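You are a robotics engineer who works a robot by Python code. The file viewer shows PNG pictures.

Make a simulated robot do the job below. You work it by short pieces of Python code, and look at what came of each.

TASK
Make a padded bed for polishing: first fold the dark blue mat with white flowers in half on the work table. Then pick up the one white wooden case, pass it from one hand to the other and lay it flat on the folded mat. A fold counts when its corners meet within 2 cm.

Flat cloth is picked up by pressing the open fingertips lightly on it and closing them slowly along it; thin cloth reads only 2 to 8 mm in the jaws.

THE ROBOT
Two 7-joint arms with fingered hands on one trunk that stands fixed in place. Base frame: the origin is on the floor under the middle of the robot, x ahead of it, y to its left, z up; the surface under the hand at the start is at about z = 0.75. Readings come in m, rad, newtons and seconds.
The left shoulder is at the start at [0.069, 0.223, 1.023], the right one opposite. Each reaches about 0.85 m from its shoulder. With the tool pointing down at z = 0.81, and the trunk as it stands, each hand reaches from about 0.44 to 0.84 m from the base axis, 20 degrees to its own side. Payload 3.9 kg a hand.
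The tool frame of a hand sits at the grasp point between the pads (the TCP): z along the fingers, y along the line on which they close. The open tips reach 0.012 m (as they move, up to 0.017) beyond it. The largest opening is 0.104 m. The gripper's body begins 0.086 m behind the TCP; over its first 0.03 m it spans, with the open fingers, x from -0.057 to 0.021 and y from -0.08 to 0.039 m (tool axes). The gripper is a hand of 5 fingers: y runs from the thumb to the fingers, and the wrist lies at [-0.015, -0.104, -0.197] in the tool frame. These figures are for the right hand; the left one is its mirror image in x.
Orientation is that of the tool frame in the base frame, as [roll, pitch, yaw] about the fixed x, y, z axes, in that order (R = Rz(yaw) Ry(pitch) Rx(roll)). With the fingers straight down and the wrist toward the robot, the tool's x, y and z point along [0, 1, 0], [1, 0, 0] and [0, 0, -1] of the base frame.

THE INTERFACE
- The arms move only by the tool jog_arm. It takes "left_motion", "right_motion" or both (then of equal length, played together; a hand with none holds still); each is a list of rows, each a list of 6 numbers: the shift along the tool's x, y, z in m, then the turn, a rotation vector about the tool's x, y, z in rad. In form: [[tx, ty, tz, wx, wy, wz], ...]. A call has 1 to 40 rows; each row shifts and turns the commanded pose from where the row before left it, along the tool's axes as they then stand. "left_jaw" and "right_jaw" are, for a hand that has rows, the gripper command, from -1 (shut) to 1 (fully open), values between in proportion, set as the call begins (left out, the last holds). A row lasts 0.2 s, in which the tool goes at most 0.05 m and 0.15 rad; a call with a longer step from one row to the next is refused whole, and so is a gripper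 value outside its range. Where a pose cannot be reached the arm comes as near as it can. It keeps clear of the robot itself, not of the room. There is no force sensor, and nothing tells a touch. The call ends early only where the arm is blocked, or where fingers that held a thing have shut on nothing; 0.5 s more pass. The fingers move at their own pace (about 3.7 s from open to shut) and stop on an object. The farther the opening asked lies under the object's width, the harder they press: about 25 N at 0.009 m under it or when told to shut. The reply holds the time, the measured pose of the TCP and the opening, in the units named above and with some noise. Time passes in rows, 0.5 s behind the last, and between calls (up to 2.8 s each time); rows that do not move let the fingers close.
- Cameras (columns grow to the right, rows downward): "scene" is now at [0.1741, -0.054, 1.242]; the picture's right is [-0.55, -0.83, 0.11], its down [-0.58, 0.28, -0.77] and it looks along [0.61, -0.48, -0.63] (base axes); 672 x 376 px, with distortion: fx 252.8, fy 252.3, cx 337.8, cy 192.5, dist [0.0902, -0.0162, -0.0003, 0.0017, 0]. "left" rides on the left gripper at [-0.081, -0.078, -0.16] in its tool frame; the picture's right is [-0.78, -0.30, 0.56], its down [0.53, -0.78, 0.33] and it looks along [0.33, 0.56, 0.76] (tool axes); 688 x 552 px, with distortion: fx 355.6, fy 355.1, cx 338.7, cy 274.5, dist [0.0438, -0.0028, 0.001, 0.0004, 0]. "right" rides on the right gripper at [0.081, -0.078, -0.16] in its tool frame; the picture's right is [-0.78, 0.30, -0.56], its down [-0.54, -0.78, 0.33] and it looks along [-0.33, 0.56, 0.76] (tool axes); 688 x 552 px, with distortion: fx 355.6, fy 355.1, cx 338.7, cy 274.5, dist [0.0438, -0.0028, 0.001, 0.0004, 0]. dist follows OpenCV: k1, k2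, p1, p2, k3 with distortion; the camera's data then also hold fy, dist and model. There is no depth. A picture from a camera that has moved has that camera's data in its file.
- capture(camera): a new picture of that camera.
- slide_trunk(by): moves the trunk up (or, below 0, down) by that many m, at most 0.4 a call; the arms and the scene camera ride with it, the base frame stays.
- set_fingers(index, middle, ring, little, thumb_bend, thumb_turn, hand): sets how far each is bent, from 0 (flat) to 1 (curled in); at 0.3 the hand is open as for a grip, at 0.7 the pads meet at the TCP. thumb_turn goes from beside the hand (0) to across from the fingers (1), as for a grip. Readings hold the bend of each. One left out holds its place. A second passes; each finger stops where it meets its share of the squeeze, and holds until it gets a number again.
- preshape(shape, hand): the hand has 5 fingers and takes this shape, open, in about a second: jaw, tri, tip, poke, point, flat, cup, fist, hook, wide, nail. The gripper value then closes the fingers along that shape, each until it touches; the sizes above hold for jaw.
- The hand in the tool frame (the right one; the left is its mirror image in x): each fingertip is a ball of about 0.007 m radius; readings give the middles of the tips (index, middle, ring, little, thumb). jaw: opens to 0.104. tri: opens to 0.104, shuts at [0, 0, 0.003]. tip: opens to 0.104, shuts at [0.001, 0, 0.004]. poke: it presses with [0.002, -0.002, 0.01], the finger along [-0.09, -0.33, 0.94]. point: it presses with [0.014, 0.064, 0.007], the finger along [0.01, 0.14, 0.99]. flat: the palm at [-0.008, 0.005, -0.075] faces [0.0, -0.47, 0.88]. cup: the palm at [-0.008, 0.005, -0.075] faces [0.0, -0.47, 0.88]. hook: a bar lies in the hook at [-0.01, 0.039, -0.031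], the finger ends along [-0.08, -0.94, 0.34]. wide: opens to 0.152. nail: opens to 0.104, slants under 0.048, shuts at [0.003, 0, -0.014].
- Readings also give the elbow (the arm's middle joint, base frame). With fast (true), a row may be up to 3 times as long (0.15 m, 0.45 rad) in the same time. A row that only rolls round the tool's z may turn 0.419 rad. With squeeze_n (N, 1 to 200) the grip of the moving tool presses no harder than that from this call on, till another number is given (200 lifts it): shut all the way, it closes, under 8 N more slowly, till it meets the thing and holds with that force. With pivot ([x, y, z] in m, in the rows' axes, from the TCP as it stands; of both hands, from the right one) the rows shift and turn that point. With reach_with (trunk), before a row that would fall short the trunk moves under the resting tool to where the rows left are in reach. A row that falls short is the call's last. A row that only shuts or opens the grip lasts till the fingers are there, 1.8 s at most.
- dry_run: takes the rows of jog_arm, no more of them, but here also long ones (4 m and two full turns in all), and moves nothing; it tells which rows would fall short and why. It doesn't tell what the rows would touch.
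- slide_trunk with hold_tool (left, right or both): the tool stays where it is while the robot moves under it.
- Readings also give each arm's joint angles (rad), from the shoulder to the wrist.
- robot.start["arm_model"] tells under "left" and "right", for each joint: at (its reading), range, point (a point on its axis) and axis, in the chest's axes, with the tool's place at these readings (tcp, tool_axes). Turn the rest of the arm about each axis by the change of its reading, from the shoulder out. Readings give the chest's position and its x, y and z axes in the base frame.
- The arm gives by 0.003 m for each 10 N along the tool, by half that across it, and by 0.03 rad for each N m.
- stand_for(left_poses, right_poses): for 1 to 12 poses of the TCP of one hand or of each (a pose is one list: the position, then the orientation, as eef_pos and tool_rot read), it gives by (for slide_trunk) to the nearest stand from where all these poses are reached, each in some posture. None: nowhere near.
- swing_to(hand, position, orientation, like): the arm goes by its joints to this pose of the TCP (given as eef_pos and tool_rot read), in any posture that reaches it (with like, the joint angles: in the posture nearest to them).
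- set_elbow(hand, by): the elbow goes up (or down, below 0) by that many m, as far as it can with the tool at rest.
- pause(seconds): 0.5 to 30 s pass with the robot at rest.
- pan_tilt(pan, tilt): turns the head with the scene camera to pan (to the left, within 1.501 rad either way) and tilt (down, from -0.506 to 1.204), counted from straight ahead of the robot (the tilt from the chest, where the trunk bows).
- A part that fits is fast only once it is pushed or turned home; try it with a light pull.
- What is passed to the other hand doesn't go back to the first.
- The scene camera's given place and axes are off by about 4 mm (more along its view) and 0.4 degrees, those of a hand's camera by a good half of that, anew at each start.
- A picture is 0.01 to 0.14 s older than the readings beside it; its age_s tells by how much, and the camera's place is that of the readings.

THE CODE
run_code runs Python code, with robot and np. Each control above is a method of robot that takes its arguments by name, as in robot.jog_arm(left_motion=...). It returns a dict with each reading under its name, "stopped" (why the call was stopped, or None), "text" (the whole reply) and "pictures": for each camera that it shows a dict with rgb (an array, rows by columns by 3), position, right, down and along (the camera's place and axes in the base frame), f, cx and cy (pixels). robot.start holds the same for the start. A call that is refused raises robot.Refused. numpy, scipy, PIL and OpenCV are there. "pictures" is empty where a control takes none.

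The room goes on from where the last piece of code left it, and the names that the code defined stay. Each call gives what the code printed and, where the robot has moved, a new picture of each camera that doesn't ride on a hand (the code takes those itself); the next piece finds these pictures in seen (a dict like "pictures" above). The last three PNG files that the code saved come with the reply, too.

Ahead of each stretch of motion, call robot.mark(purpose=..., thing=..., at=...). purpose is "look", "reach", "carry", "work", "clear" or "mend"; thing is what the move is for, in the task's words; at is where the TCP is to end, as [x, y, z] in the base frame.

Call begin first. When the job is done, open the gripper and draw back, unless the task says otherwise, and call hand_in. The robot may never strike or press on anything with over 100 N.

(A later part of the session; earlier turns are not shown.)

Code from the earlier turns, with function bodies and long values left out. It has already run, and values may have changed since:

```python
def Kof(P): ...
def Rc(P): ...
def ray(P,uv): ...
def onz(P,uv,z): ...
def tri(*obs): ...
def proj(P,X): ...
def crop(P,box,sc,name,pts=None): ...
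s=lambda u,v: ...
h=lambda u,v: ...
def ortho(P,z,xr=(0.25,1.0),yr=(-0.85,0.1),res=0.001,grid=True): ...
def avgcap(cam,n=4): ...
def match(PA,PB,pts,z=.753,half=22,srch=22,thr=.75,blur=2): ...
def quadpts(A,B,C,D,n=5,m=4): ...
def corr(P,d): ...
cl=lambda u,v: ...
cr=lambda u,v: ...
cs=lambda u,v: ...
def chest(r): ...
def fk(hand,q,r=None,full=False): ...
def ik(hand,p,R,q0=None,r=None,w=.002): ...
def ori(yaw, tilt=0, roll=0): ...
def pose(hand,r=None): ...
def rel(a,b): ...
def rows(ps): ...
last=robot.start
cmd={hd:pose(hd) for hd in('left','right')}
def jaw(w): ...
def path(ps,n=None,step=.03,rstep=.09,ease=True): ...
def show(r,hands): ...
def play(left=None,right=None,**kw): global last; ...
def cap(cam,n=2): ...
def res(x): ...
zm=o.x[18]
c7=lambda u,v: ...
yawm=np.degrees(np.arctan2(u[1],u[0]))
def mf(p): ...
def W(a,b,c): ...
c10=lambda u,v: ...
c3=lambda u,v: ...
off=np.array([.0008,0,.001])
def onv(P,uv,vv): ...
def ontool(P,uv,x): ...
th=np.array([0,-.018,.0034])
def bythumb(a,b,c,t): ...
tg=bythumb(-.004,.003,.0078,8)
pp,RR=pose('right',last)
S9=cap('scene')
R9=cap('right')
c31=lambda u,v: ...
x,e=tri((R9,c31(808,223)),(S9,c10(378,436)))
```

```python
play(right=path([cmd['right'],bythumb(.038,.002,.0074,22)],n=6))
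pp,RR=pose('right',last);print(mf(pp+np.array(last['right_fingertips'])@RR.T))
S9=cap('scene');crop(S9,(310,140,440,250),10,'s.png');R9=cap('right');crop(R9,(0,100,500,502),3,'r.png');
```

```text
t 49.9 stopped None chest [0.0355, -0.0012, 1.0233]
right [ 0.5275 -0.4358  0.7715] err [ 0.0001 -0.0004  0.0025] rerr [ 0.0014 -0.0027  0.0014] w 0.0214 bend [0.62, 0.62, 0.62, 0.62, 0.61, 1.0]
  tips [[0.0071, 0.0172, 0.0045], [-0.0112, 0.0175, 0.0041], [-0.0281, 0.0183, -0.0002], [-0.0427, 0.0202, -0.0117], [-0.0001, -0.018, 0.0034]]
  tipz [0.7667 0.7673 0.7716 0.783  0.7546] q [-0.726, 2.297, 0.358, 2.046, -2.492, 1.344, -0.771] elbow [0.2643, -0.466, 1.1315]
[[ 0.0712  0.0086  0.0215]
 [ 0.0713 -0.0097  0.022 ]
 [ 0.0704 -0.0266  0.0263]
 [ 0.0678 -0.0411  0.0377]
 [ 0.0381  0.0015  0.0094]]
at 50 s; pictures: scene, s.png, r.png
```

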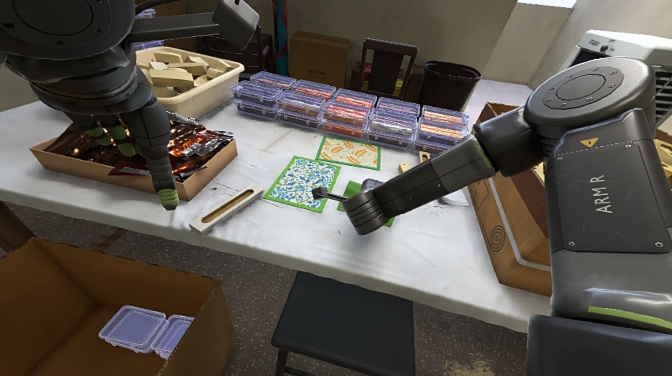

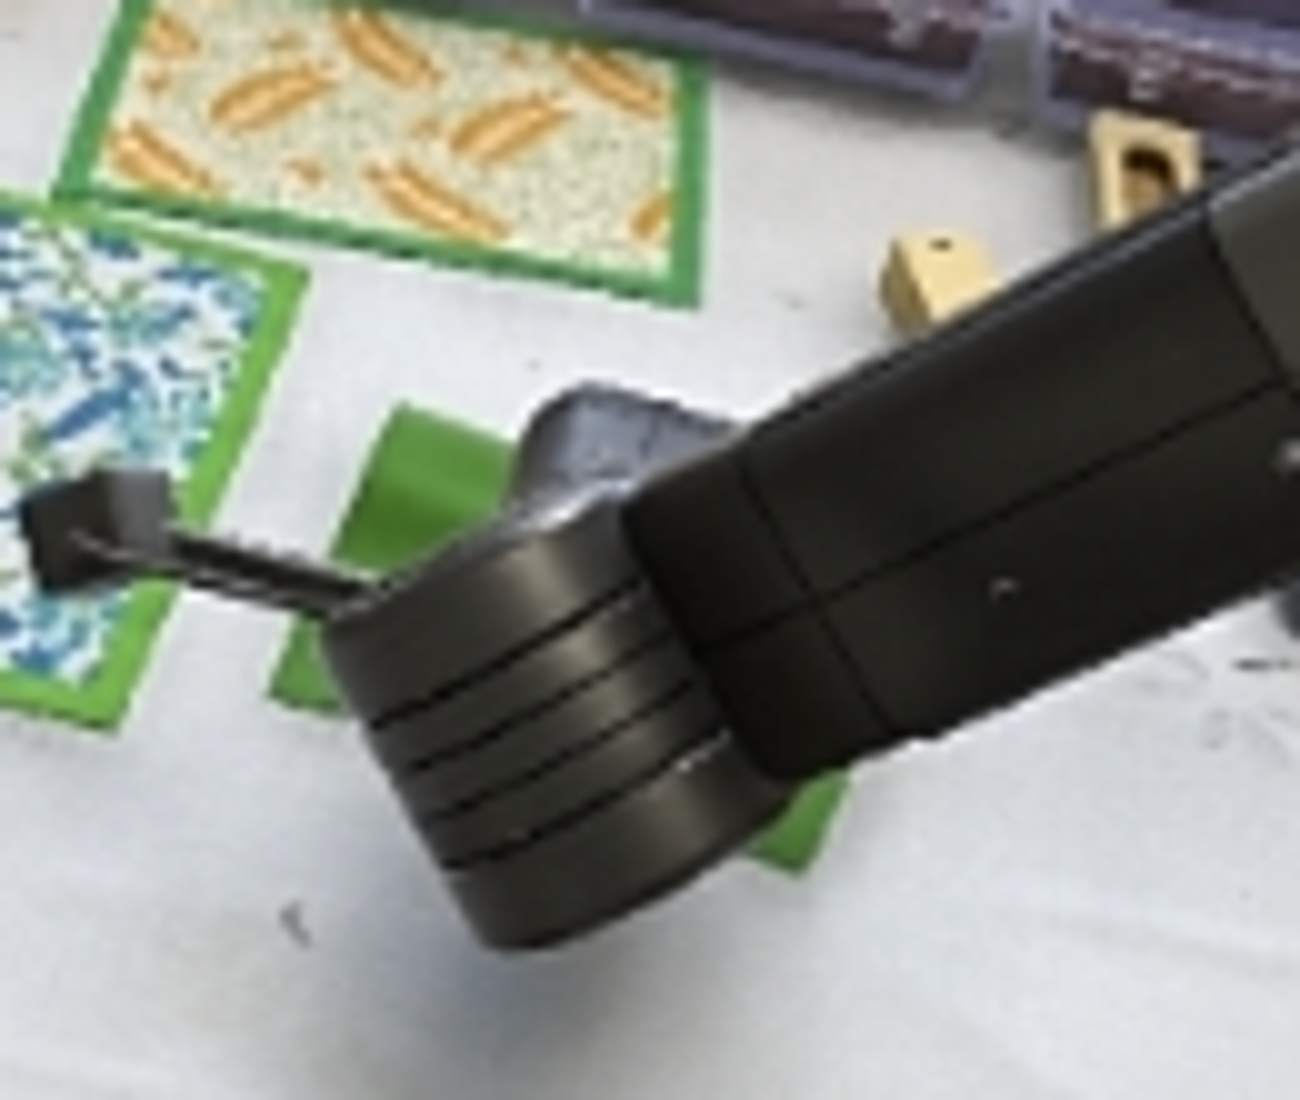

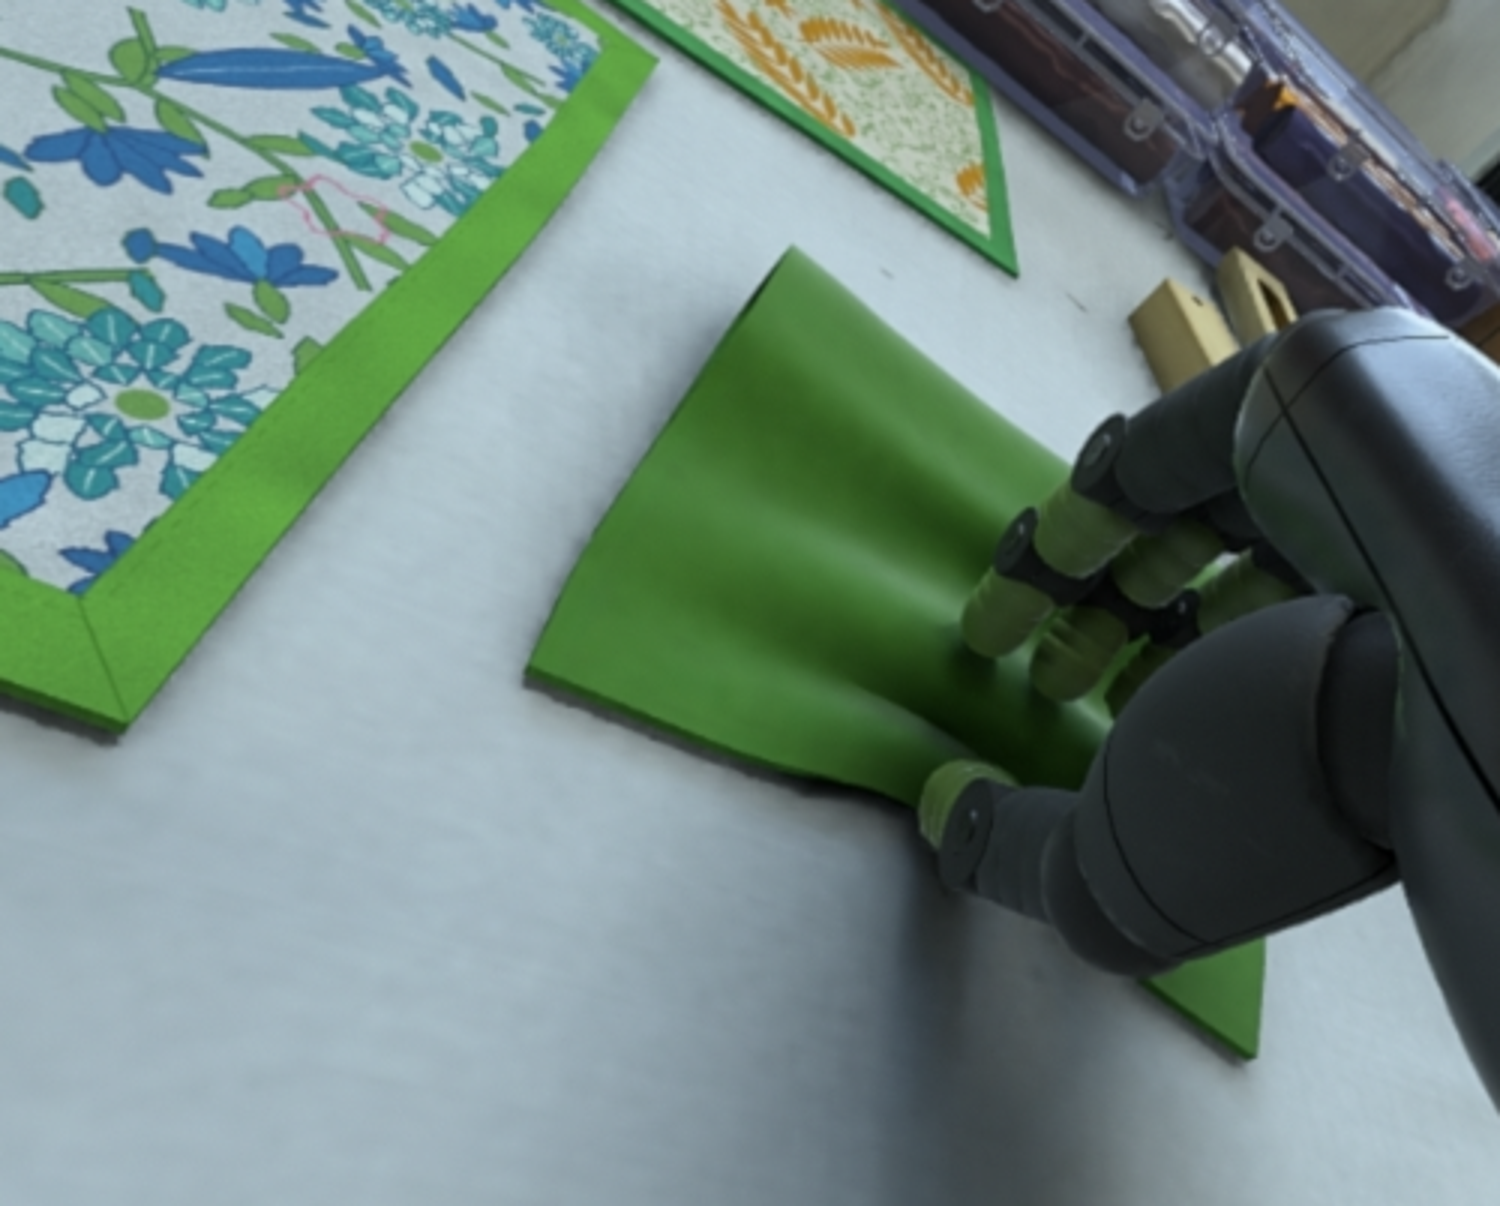

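```python
print('top L',mf(tri((R9,c31(525,667)),(S9,c10(268,695)))[0]),mf(onz(R9,c31(525,667),zm)),'top R',mf(onz(R9,c31(1257,1055),zm)),'mid',mf(onz(R9,c31(915,806),zm)),'ref',mf(onz(R9,c31(130,722),zm)))
x,e=tri((R9,c31(792,245)),(S9,c10(401,402)));print('loop L',mf(x),e)
```

```text
top L [0.0282 0.0752 0.0008] [0.0294 0.075  0.    ] top R [ 0.0293 -0.078   0.    ] mid [0.0417 0.0064 0.    ] ref [-0.0013  0.1071  0.    ]
loop L [0.1393 0.0751 0.026 ] [0.0005, 0.0005]
at 50 s; pictures: none, as the robot has not moved
```

```python
play(right=path([cmd['right'],bythumb(.0375,.002,.017,22),bythumb(.024,.003,.017,22),bythumb(.020,.004,.0058,22)],n=7))
pp,RR=pose('right',last);print(mf(pp+np.array(last['right_fingertips'])@RR.T))
S9=cap('scene');crop(S9,(310,140,440,250),10,'s.png');R9=cap('right');crop(R9,(0,100,500,502),3,'r.png');
```

```text
t 51.6 stopped None chest [0.0357, -0.0013, 1.0232]
right [ 0.5189 -0.4207  0.7696] err [ 0.0011 -0.0007  0.0022] rerr [-0.0026 -0.0009  0.0022] w 0.0217 bend [0.62, 0.62, 0.62, 0.62, 0.61, 1.0]
  tips [[0.0071, 0.0172, 0.0045], [-0.0112, 0.0175, 0.0041], [-0.0281, 0.0183, -0.0002], [-0.0427, 0.0202, -0.0117], [-0.0001, -0.018, 0.0034]]
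  tipz [0.7649 0.7654 0.7697 0.7811 0.7527] q [-0.744, 2.309, 0.384, 2.091, -2.491, 1.401, -0.738] elbow [0.2673, -0.4585, 1.1297]
[[ 0.054   0.0111  0.0197]
 [ 0.0541 -0.0072  0.0202]
 [ 0.0532 -0.0241  0.0244]
 [ 0.0506 -0.0387  0.0358]
 [ 0.021   0.004   0.0074]]
at 52 s; pictures: scene, s.png, r.png
```

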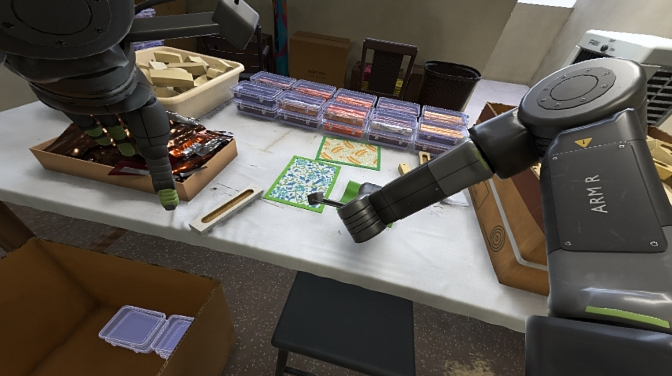

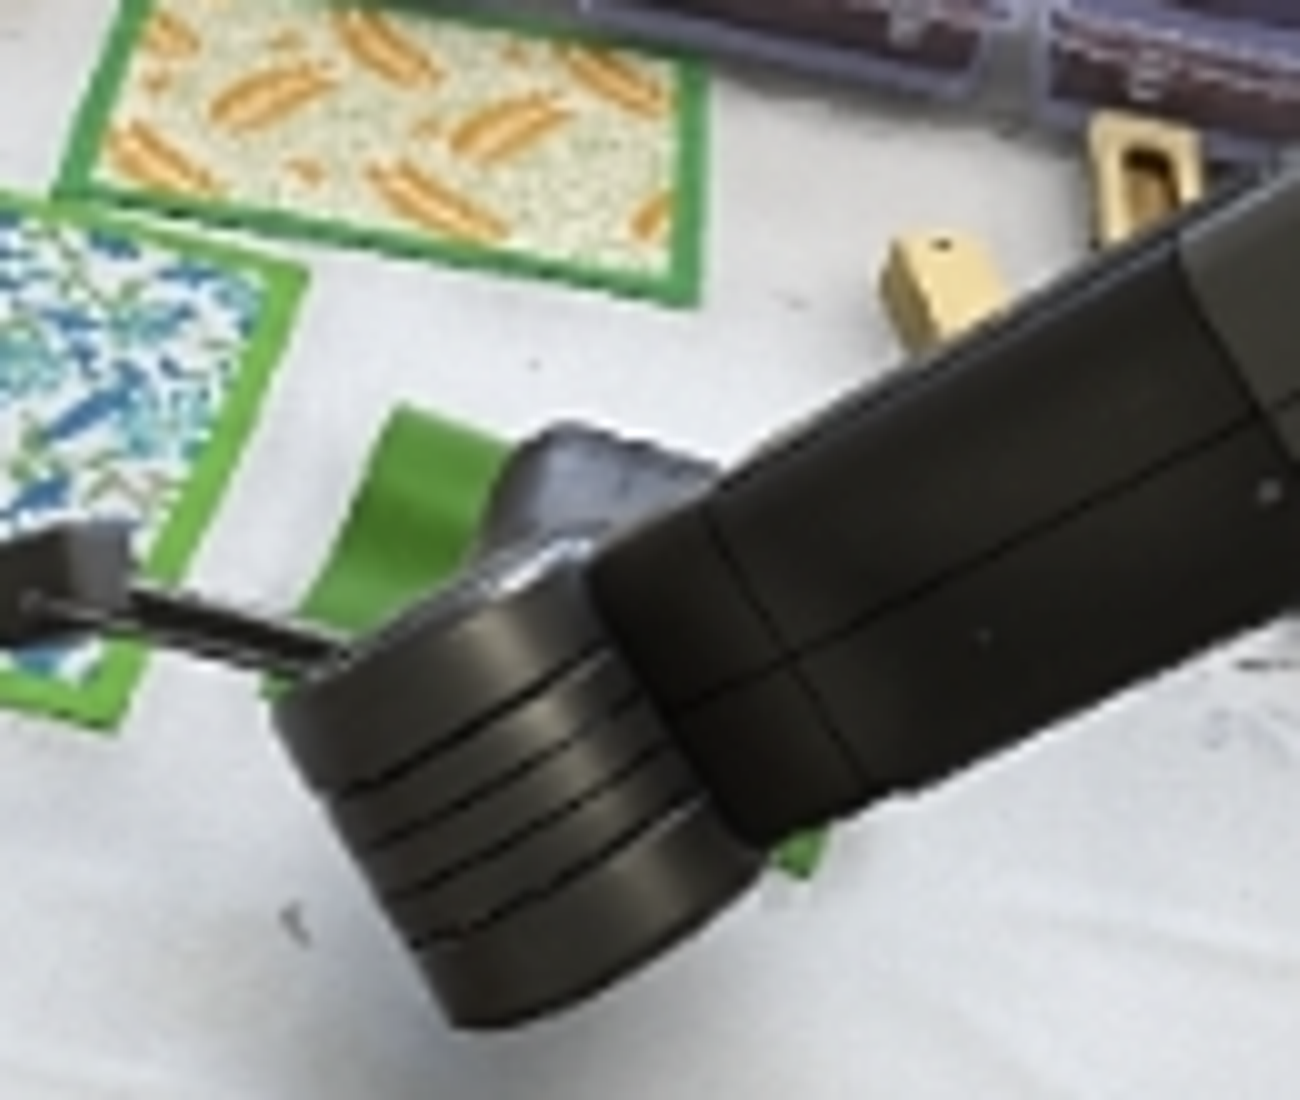

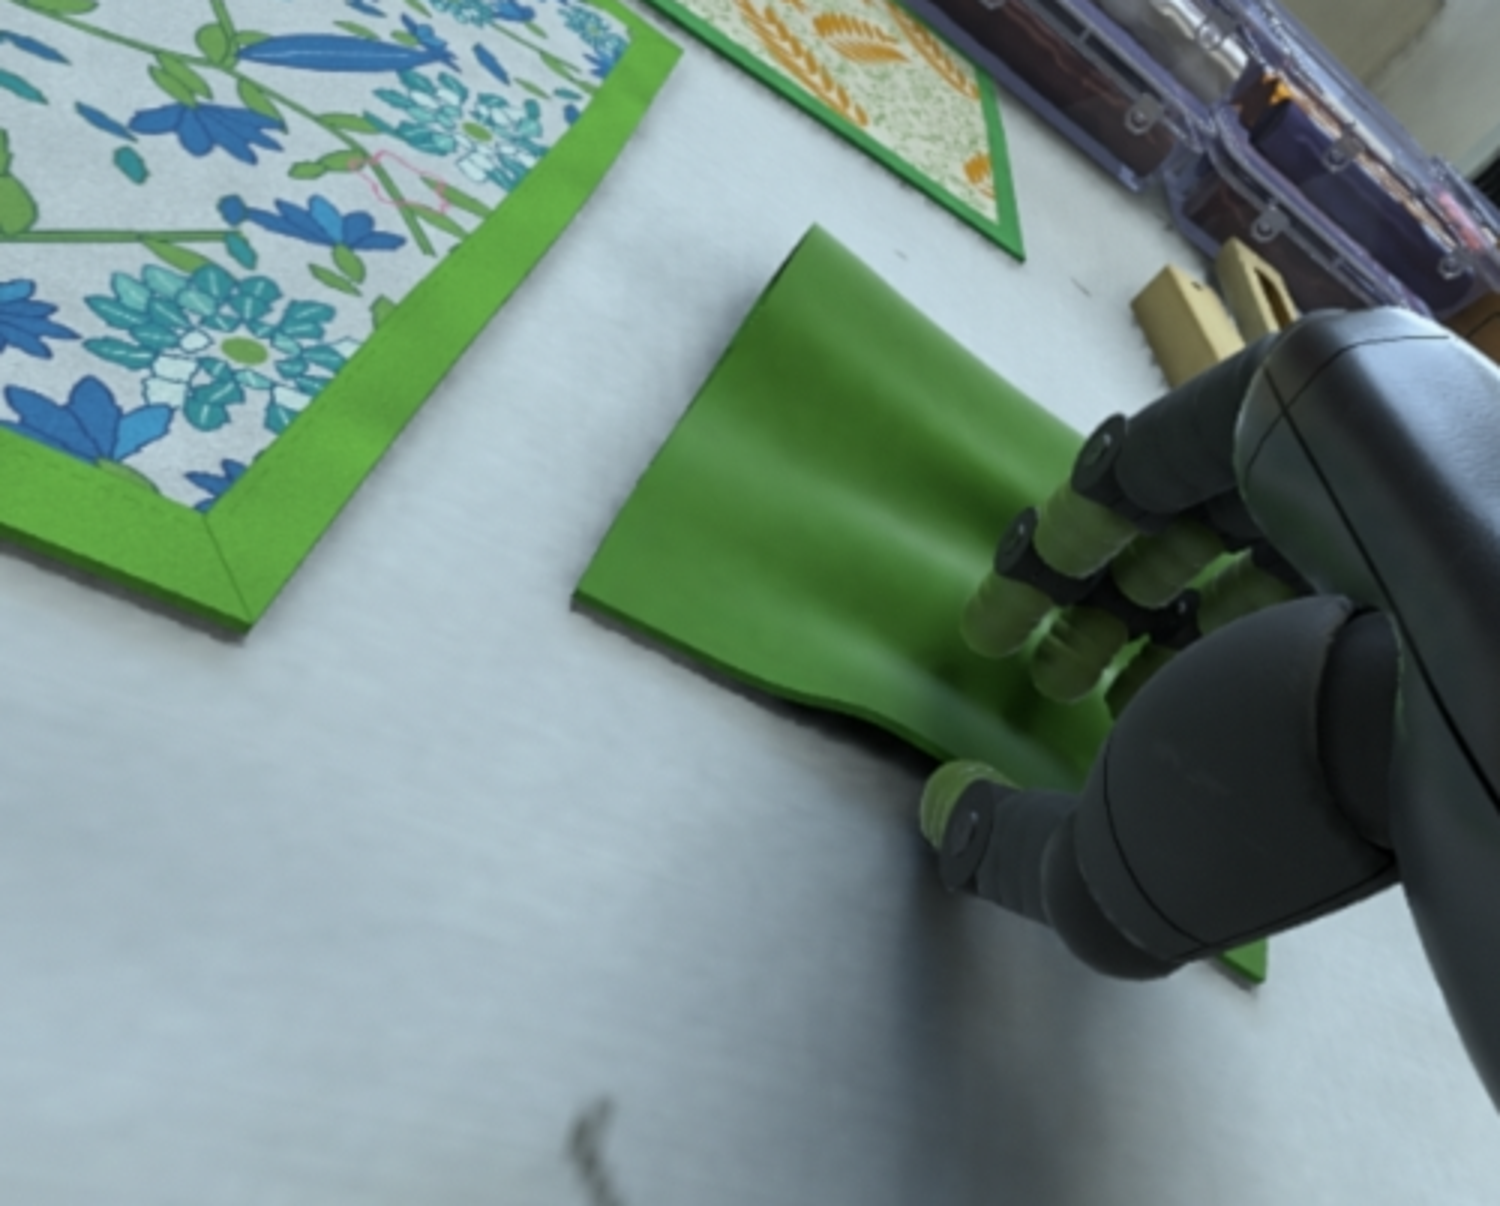

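```python
def rep(P,L,R,loop): print('top L',mf(onz(P,c31(*L),zm+.001)),'top R',mf(onz(P,c31(*R),zm+.001)),'loop',mf(onz(P,c31(*loop),zm+.025)))
rep(R9,(574,593),(1265,978),(814,223));print(mf(onz(R9,c31(640,477),zm)))
play(right=path([cmd['right'],bythumb(.023,.004,.0075,22),bythumb(.039,.004,.0076,23)],n=6))
pp,RR=pose('right',last);print(mf(pp+np.array(last['right_fingertips'])@RR.T))
S9=cap('scene');crop(S9,(310,140,440,250),10,'s.png');R9=cap('right');crop(R9,(0,100,500,502),3,'r.png');
```

```text
top L [0.027  0.0771 0.001 ] top R [ 0.0274 -0.0779  0.001 ] loop [0.1384 0.0758 0.025 ]
[0.06   0.0777 0.    ]
t 53.2 stopped None chest [0.0357, -0.0013, 1.0233]
right [ 0.53   -0.4357  0.7705] err [ 0.0006 -0.0009  0.001 ] rerr [-0.0002 -0.0038 -0.0012] w 0.0217 bend [0.62, 0.62, 0.62, 0.62, 0.61, 1.0]
  tips [[0.0071, 0.0172, 0.0045], [-0.0112, 0.0175, 0.0041], [-0.0281, 0.0183, -0.0002], [-0.0427, 0.0202, -0.0117], [-0.0001, -0.018, 0.0034]]
  tipz [0.7661 0.7666 0.7709 0.7823 0.7533] q [-0.742, 2.304, 0.37, 2.044, -2.506, 1.367, -0.761] elbow [0.2654, -0.4605, 1.1299]
[[ 0.0726  0.0107  0.0208]
 [ 0.0727 -0.0076  0.0214]
 [ 0.0718 -0.0245  0.0257]
 [ 0.069  -0.039   0.0371]
 [ 0.0398  0.0035  0.0081]]
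at 53 s; pictures: scene, s.png, r.png
```

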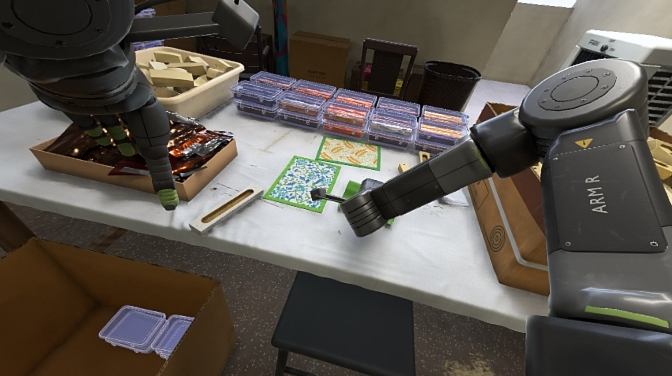

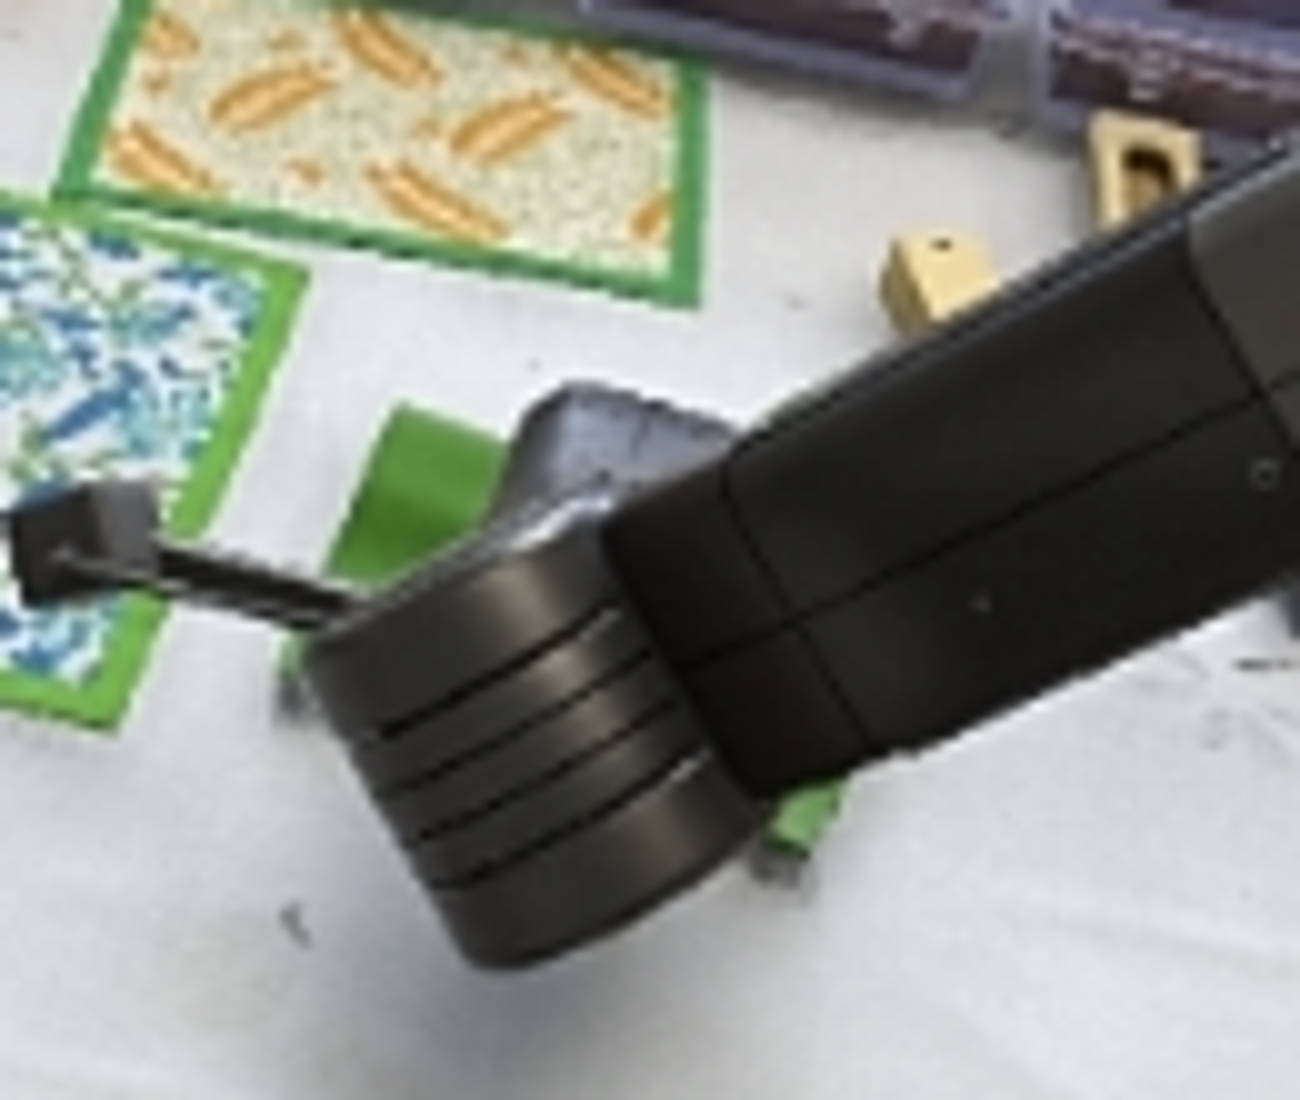

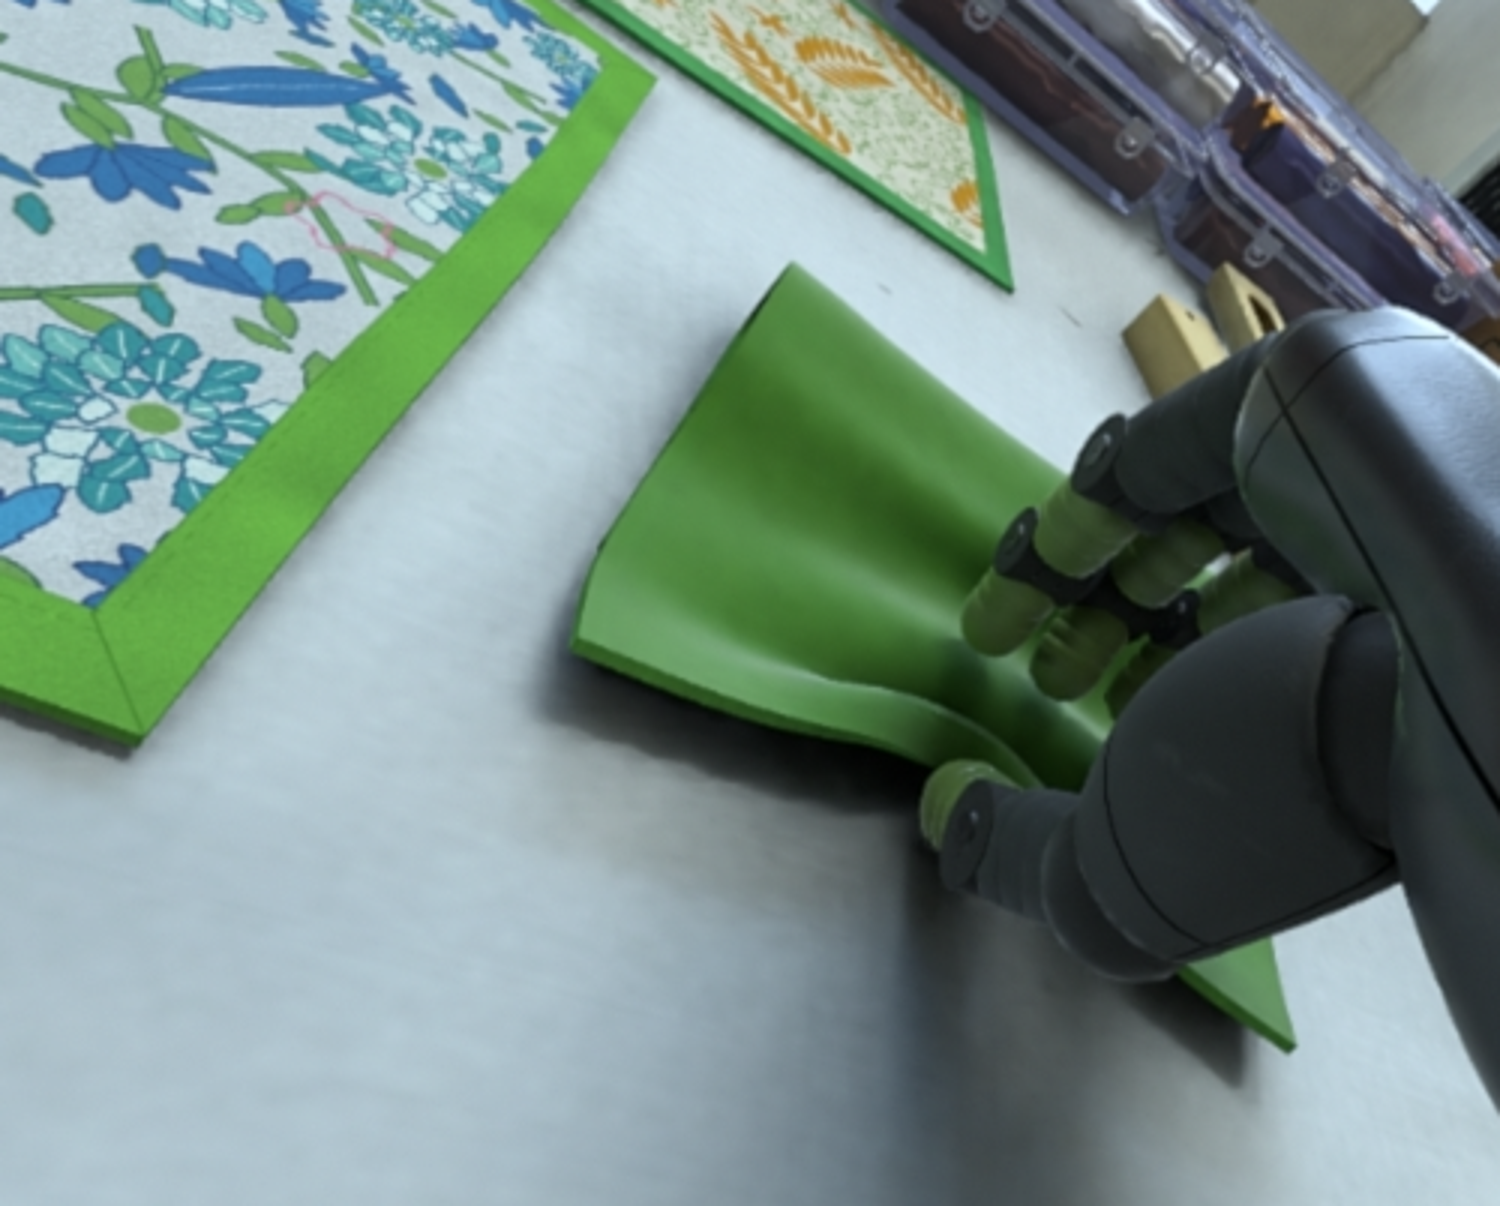

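```python
print('bot L',mf(onz(R9,c31(598,550),zm)));print([onv(R9,c31(*p),vv) for p,vv in [((935,705),.014),((990,735),.002)]])
play(right=path([cmd['right'],bythumb(.041,.004,.0082,11)],n=4))
tg=(W(.051,.004,.0148)-off*.5,ori(yawm,9))
play(right=path([cmd['right'],tg],n=5,ease=False)+[tg]*2,right_jaw=-1,squeeze_n=5)
pp,RR=pose('right',last);print(mf(pp+np.array(last['right_fingertips'])@RR.T))
S9=cap('scene');crop(S9,(310,140,440,250),10,'s.png');R9=cap('right');crop(R9,(0,100,500,502),3,'r.png');
```

```text
bot L [0.0574 0.0781 0.    ]
[array([0.0572, 0.014 , 0.0089]), array([0.0564, 0.002 , 0.0103])]
t 55.3 stopped None chest [0.0356, -0.0014, 1.0232]
right [ 0.5321 -0.437   0.7652] err [ 0.0003  0.0008 -0.0015] rerr [-0.0006 -0.0036  0.0027] w 0.0217 bend [0.62, 0.62, 0.62, 0.62, 0.61, 1.0]
  tips [[0.0071, 0.0172, 0.0045], [-0.0112, 0.0175, 0.0041], [-0.0281, 0.0183, -0.0002], [-0.0427, 0.0202, -0.0117], [-0.0001, -0.018, 0.0034]]
  tipz [0.7571 0.7576 0.762  0.7737 0.7514] q [-0.667, 2.243, 0.375, 1.96, -2.297, 1.168, -0.976] elbow [0.2483, -0.4761, 1.1333]
t 56.8 stopped None chest [0.0354, -0.0013, 1.0233]
right [ 0.5279 -0.4334  0.7687] err [ 0.0005 -0.0011  0.0022] rerr [-0.0045 -0.0056  0.0035] w 0.0002 bend [0.68, 0.7, 0.71, 0.72, 0.7, 1.0]
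  tips [[0.0069, 0.0043, 0.0054], [-0.0106, 0.0039, 0.0047], [-0.0277, 0.0002, 0.001], [-0.0435, 0.002, -0.0117], [0.0005, -0.011, 0.0042]]
  tipz [0.757  0.7577 0.7609 0.7738 0.7558] q [-0.649, 2.239, 0.379, 1.965, -2.257, 1.159, -1.002] elbow [0.2389, -0.4735, 1.139]
[[ 0.0571  0.0102  0.0118]
 [ 0.0565 -0.0073  0.0125]
 [ 0.0522 -0.0244  0.0156]
 [ 0.0518 -0.0401  0.0285]
 [ 0.0417  0.0039  0.0105]]
at 57 s; pictures: scene, s.png, r.png
```

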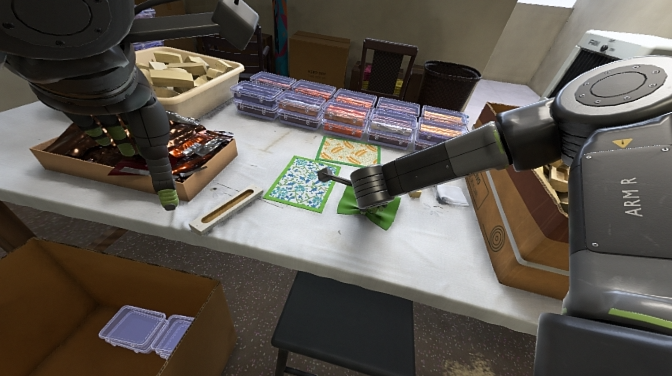

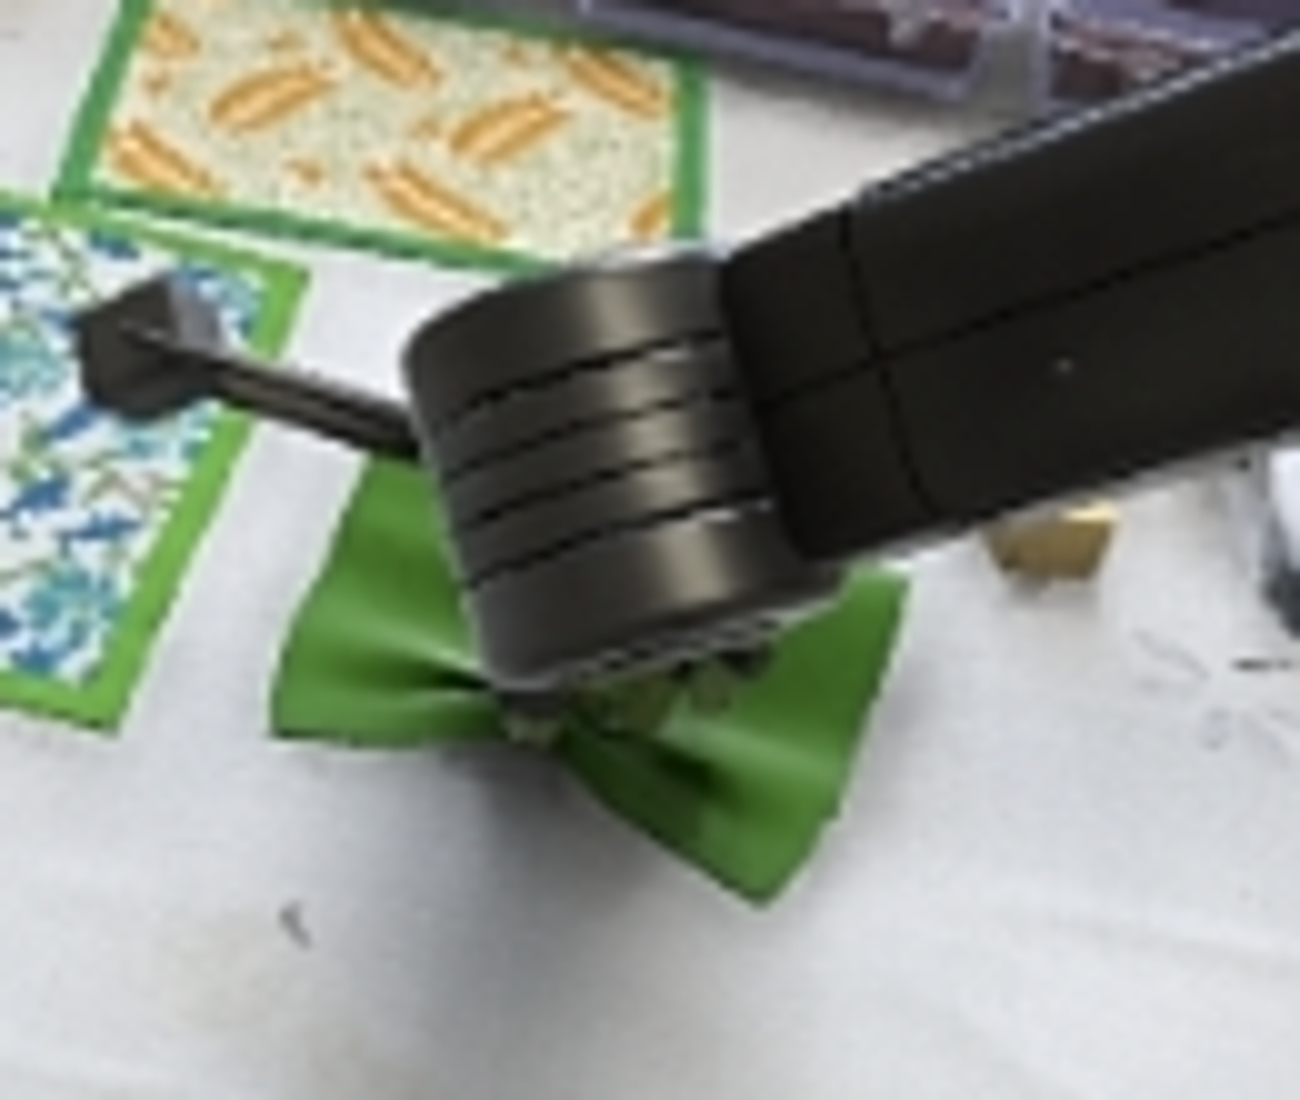

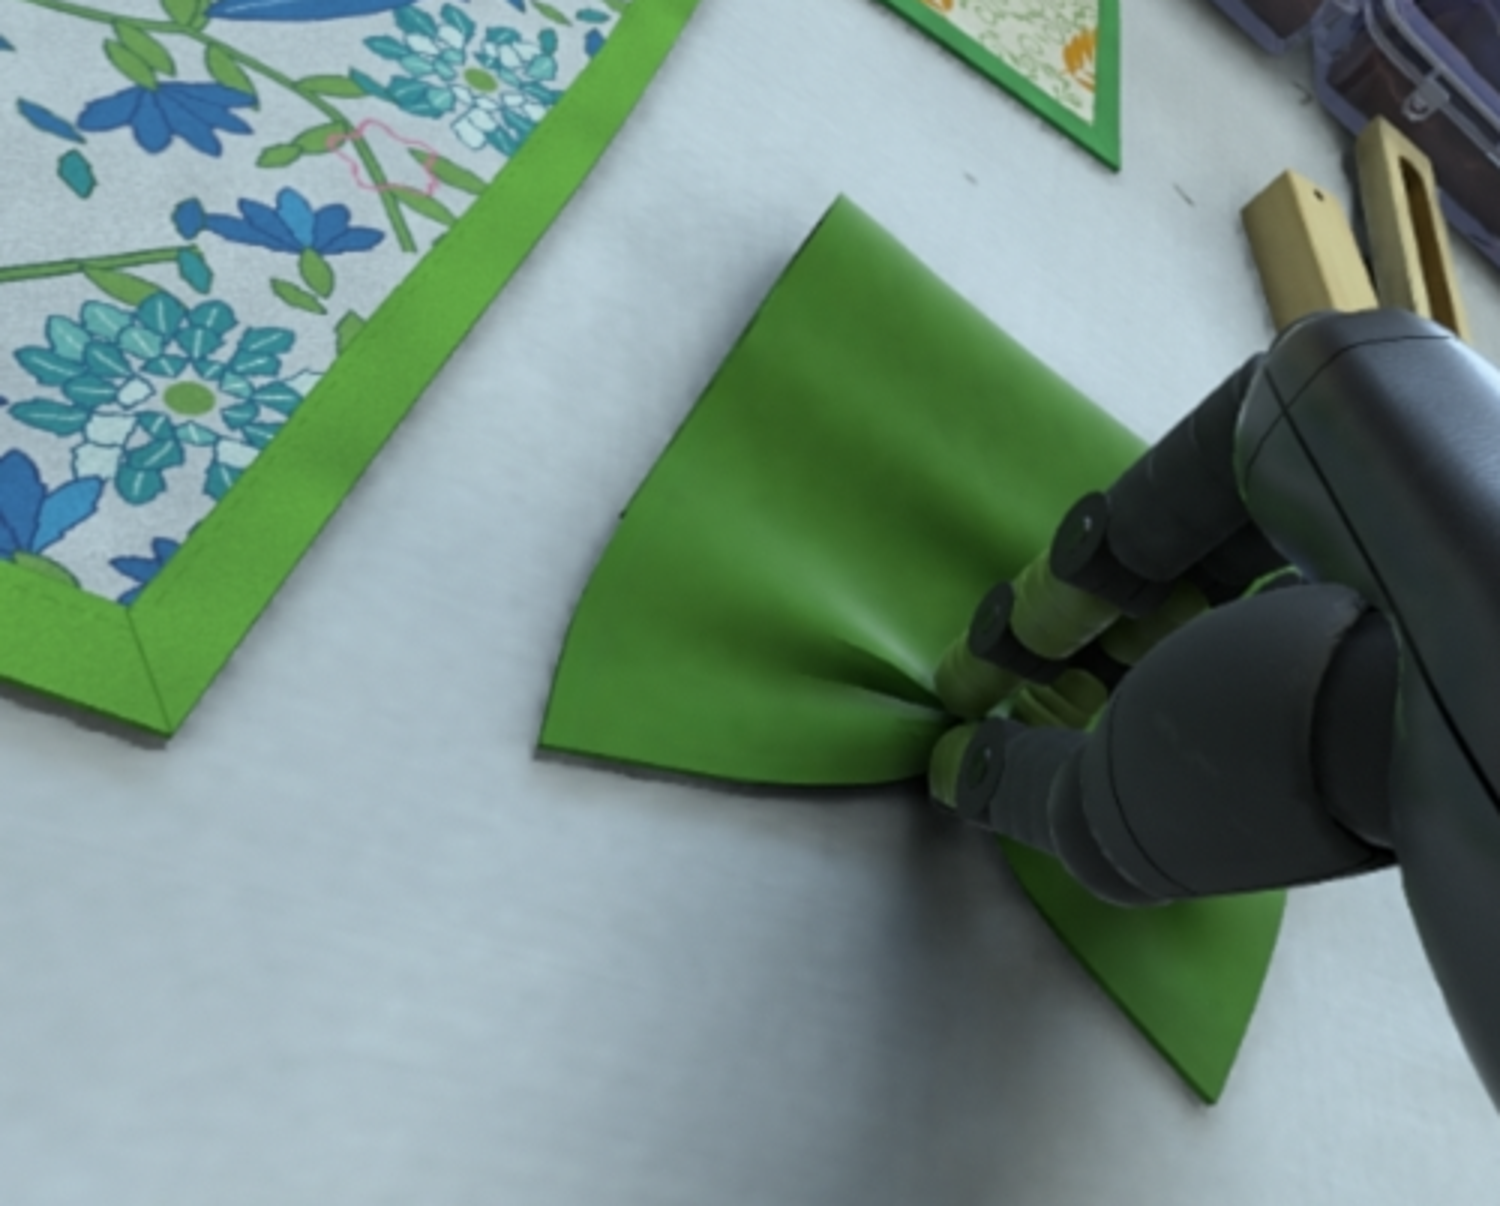

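```python
rep(R9,(538,744),(1214,1102),(839,193));print('bot L',mf(onz(R9,c31(620,516),zm)))
play(right=path([cmd['right'],(W(.054,.004,.036),ori(yawm,7)),(W(.078,.004,.048),ori(yawm,2))],n=7))
pp,RR=pose('right',last);print(mf(pp))
S9=cap('scene');crop(S9,(310,140,440,250),10,'s.png');R9=cap('right');crop(R9,(0,100,500,502),3,'r.png');
```

```text
top L [0.0153 0.0701 0.001 ] top R [ 0.0123 -0.0671  0.001 ] loop [0.1345 0.0764 0.025 ]
bot L [0.057  0.0775 0.    ]
t 58.6 stopped None chest [0.0358, -0.0015, 1.0232]
right [ 0.5437 -0.4553  0.801 ] err [-0.0008 -0.0018  0.0008] rerr [ 0.0013 -0.0001  0.0033] w 0.0002 bend [0.69, 0.7, 0.71, 0.72, 0.7, 1.0]
  tips [[0.0069, 0.0043, 0.0054], [-0.0111, 0.0033, 0.0049], [-0.0277, 0.0002, 0.001], [-0.0435, 0.002, -0.0117], [-0.0004, -0.01, 0.0042]]
  tipz [0.7887 0.7892 0.793  0.8058 0.7895] q [-0.546, 2.201, 0.379, 1.815, -1.995, 1.058, -1.318] elbow [0.2193, -0.4863, 1.1472]
[0.0789 0.0023 0.0488]
at 59 s; pictures: scene, s.png, r.png
```

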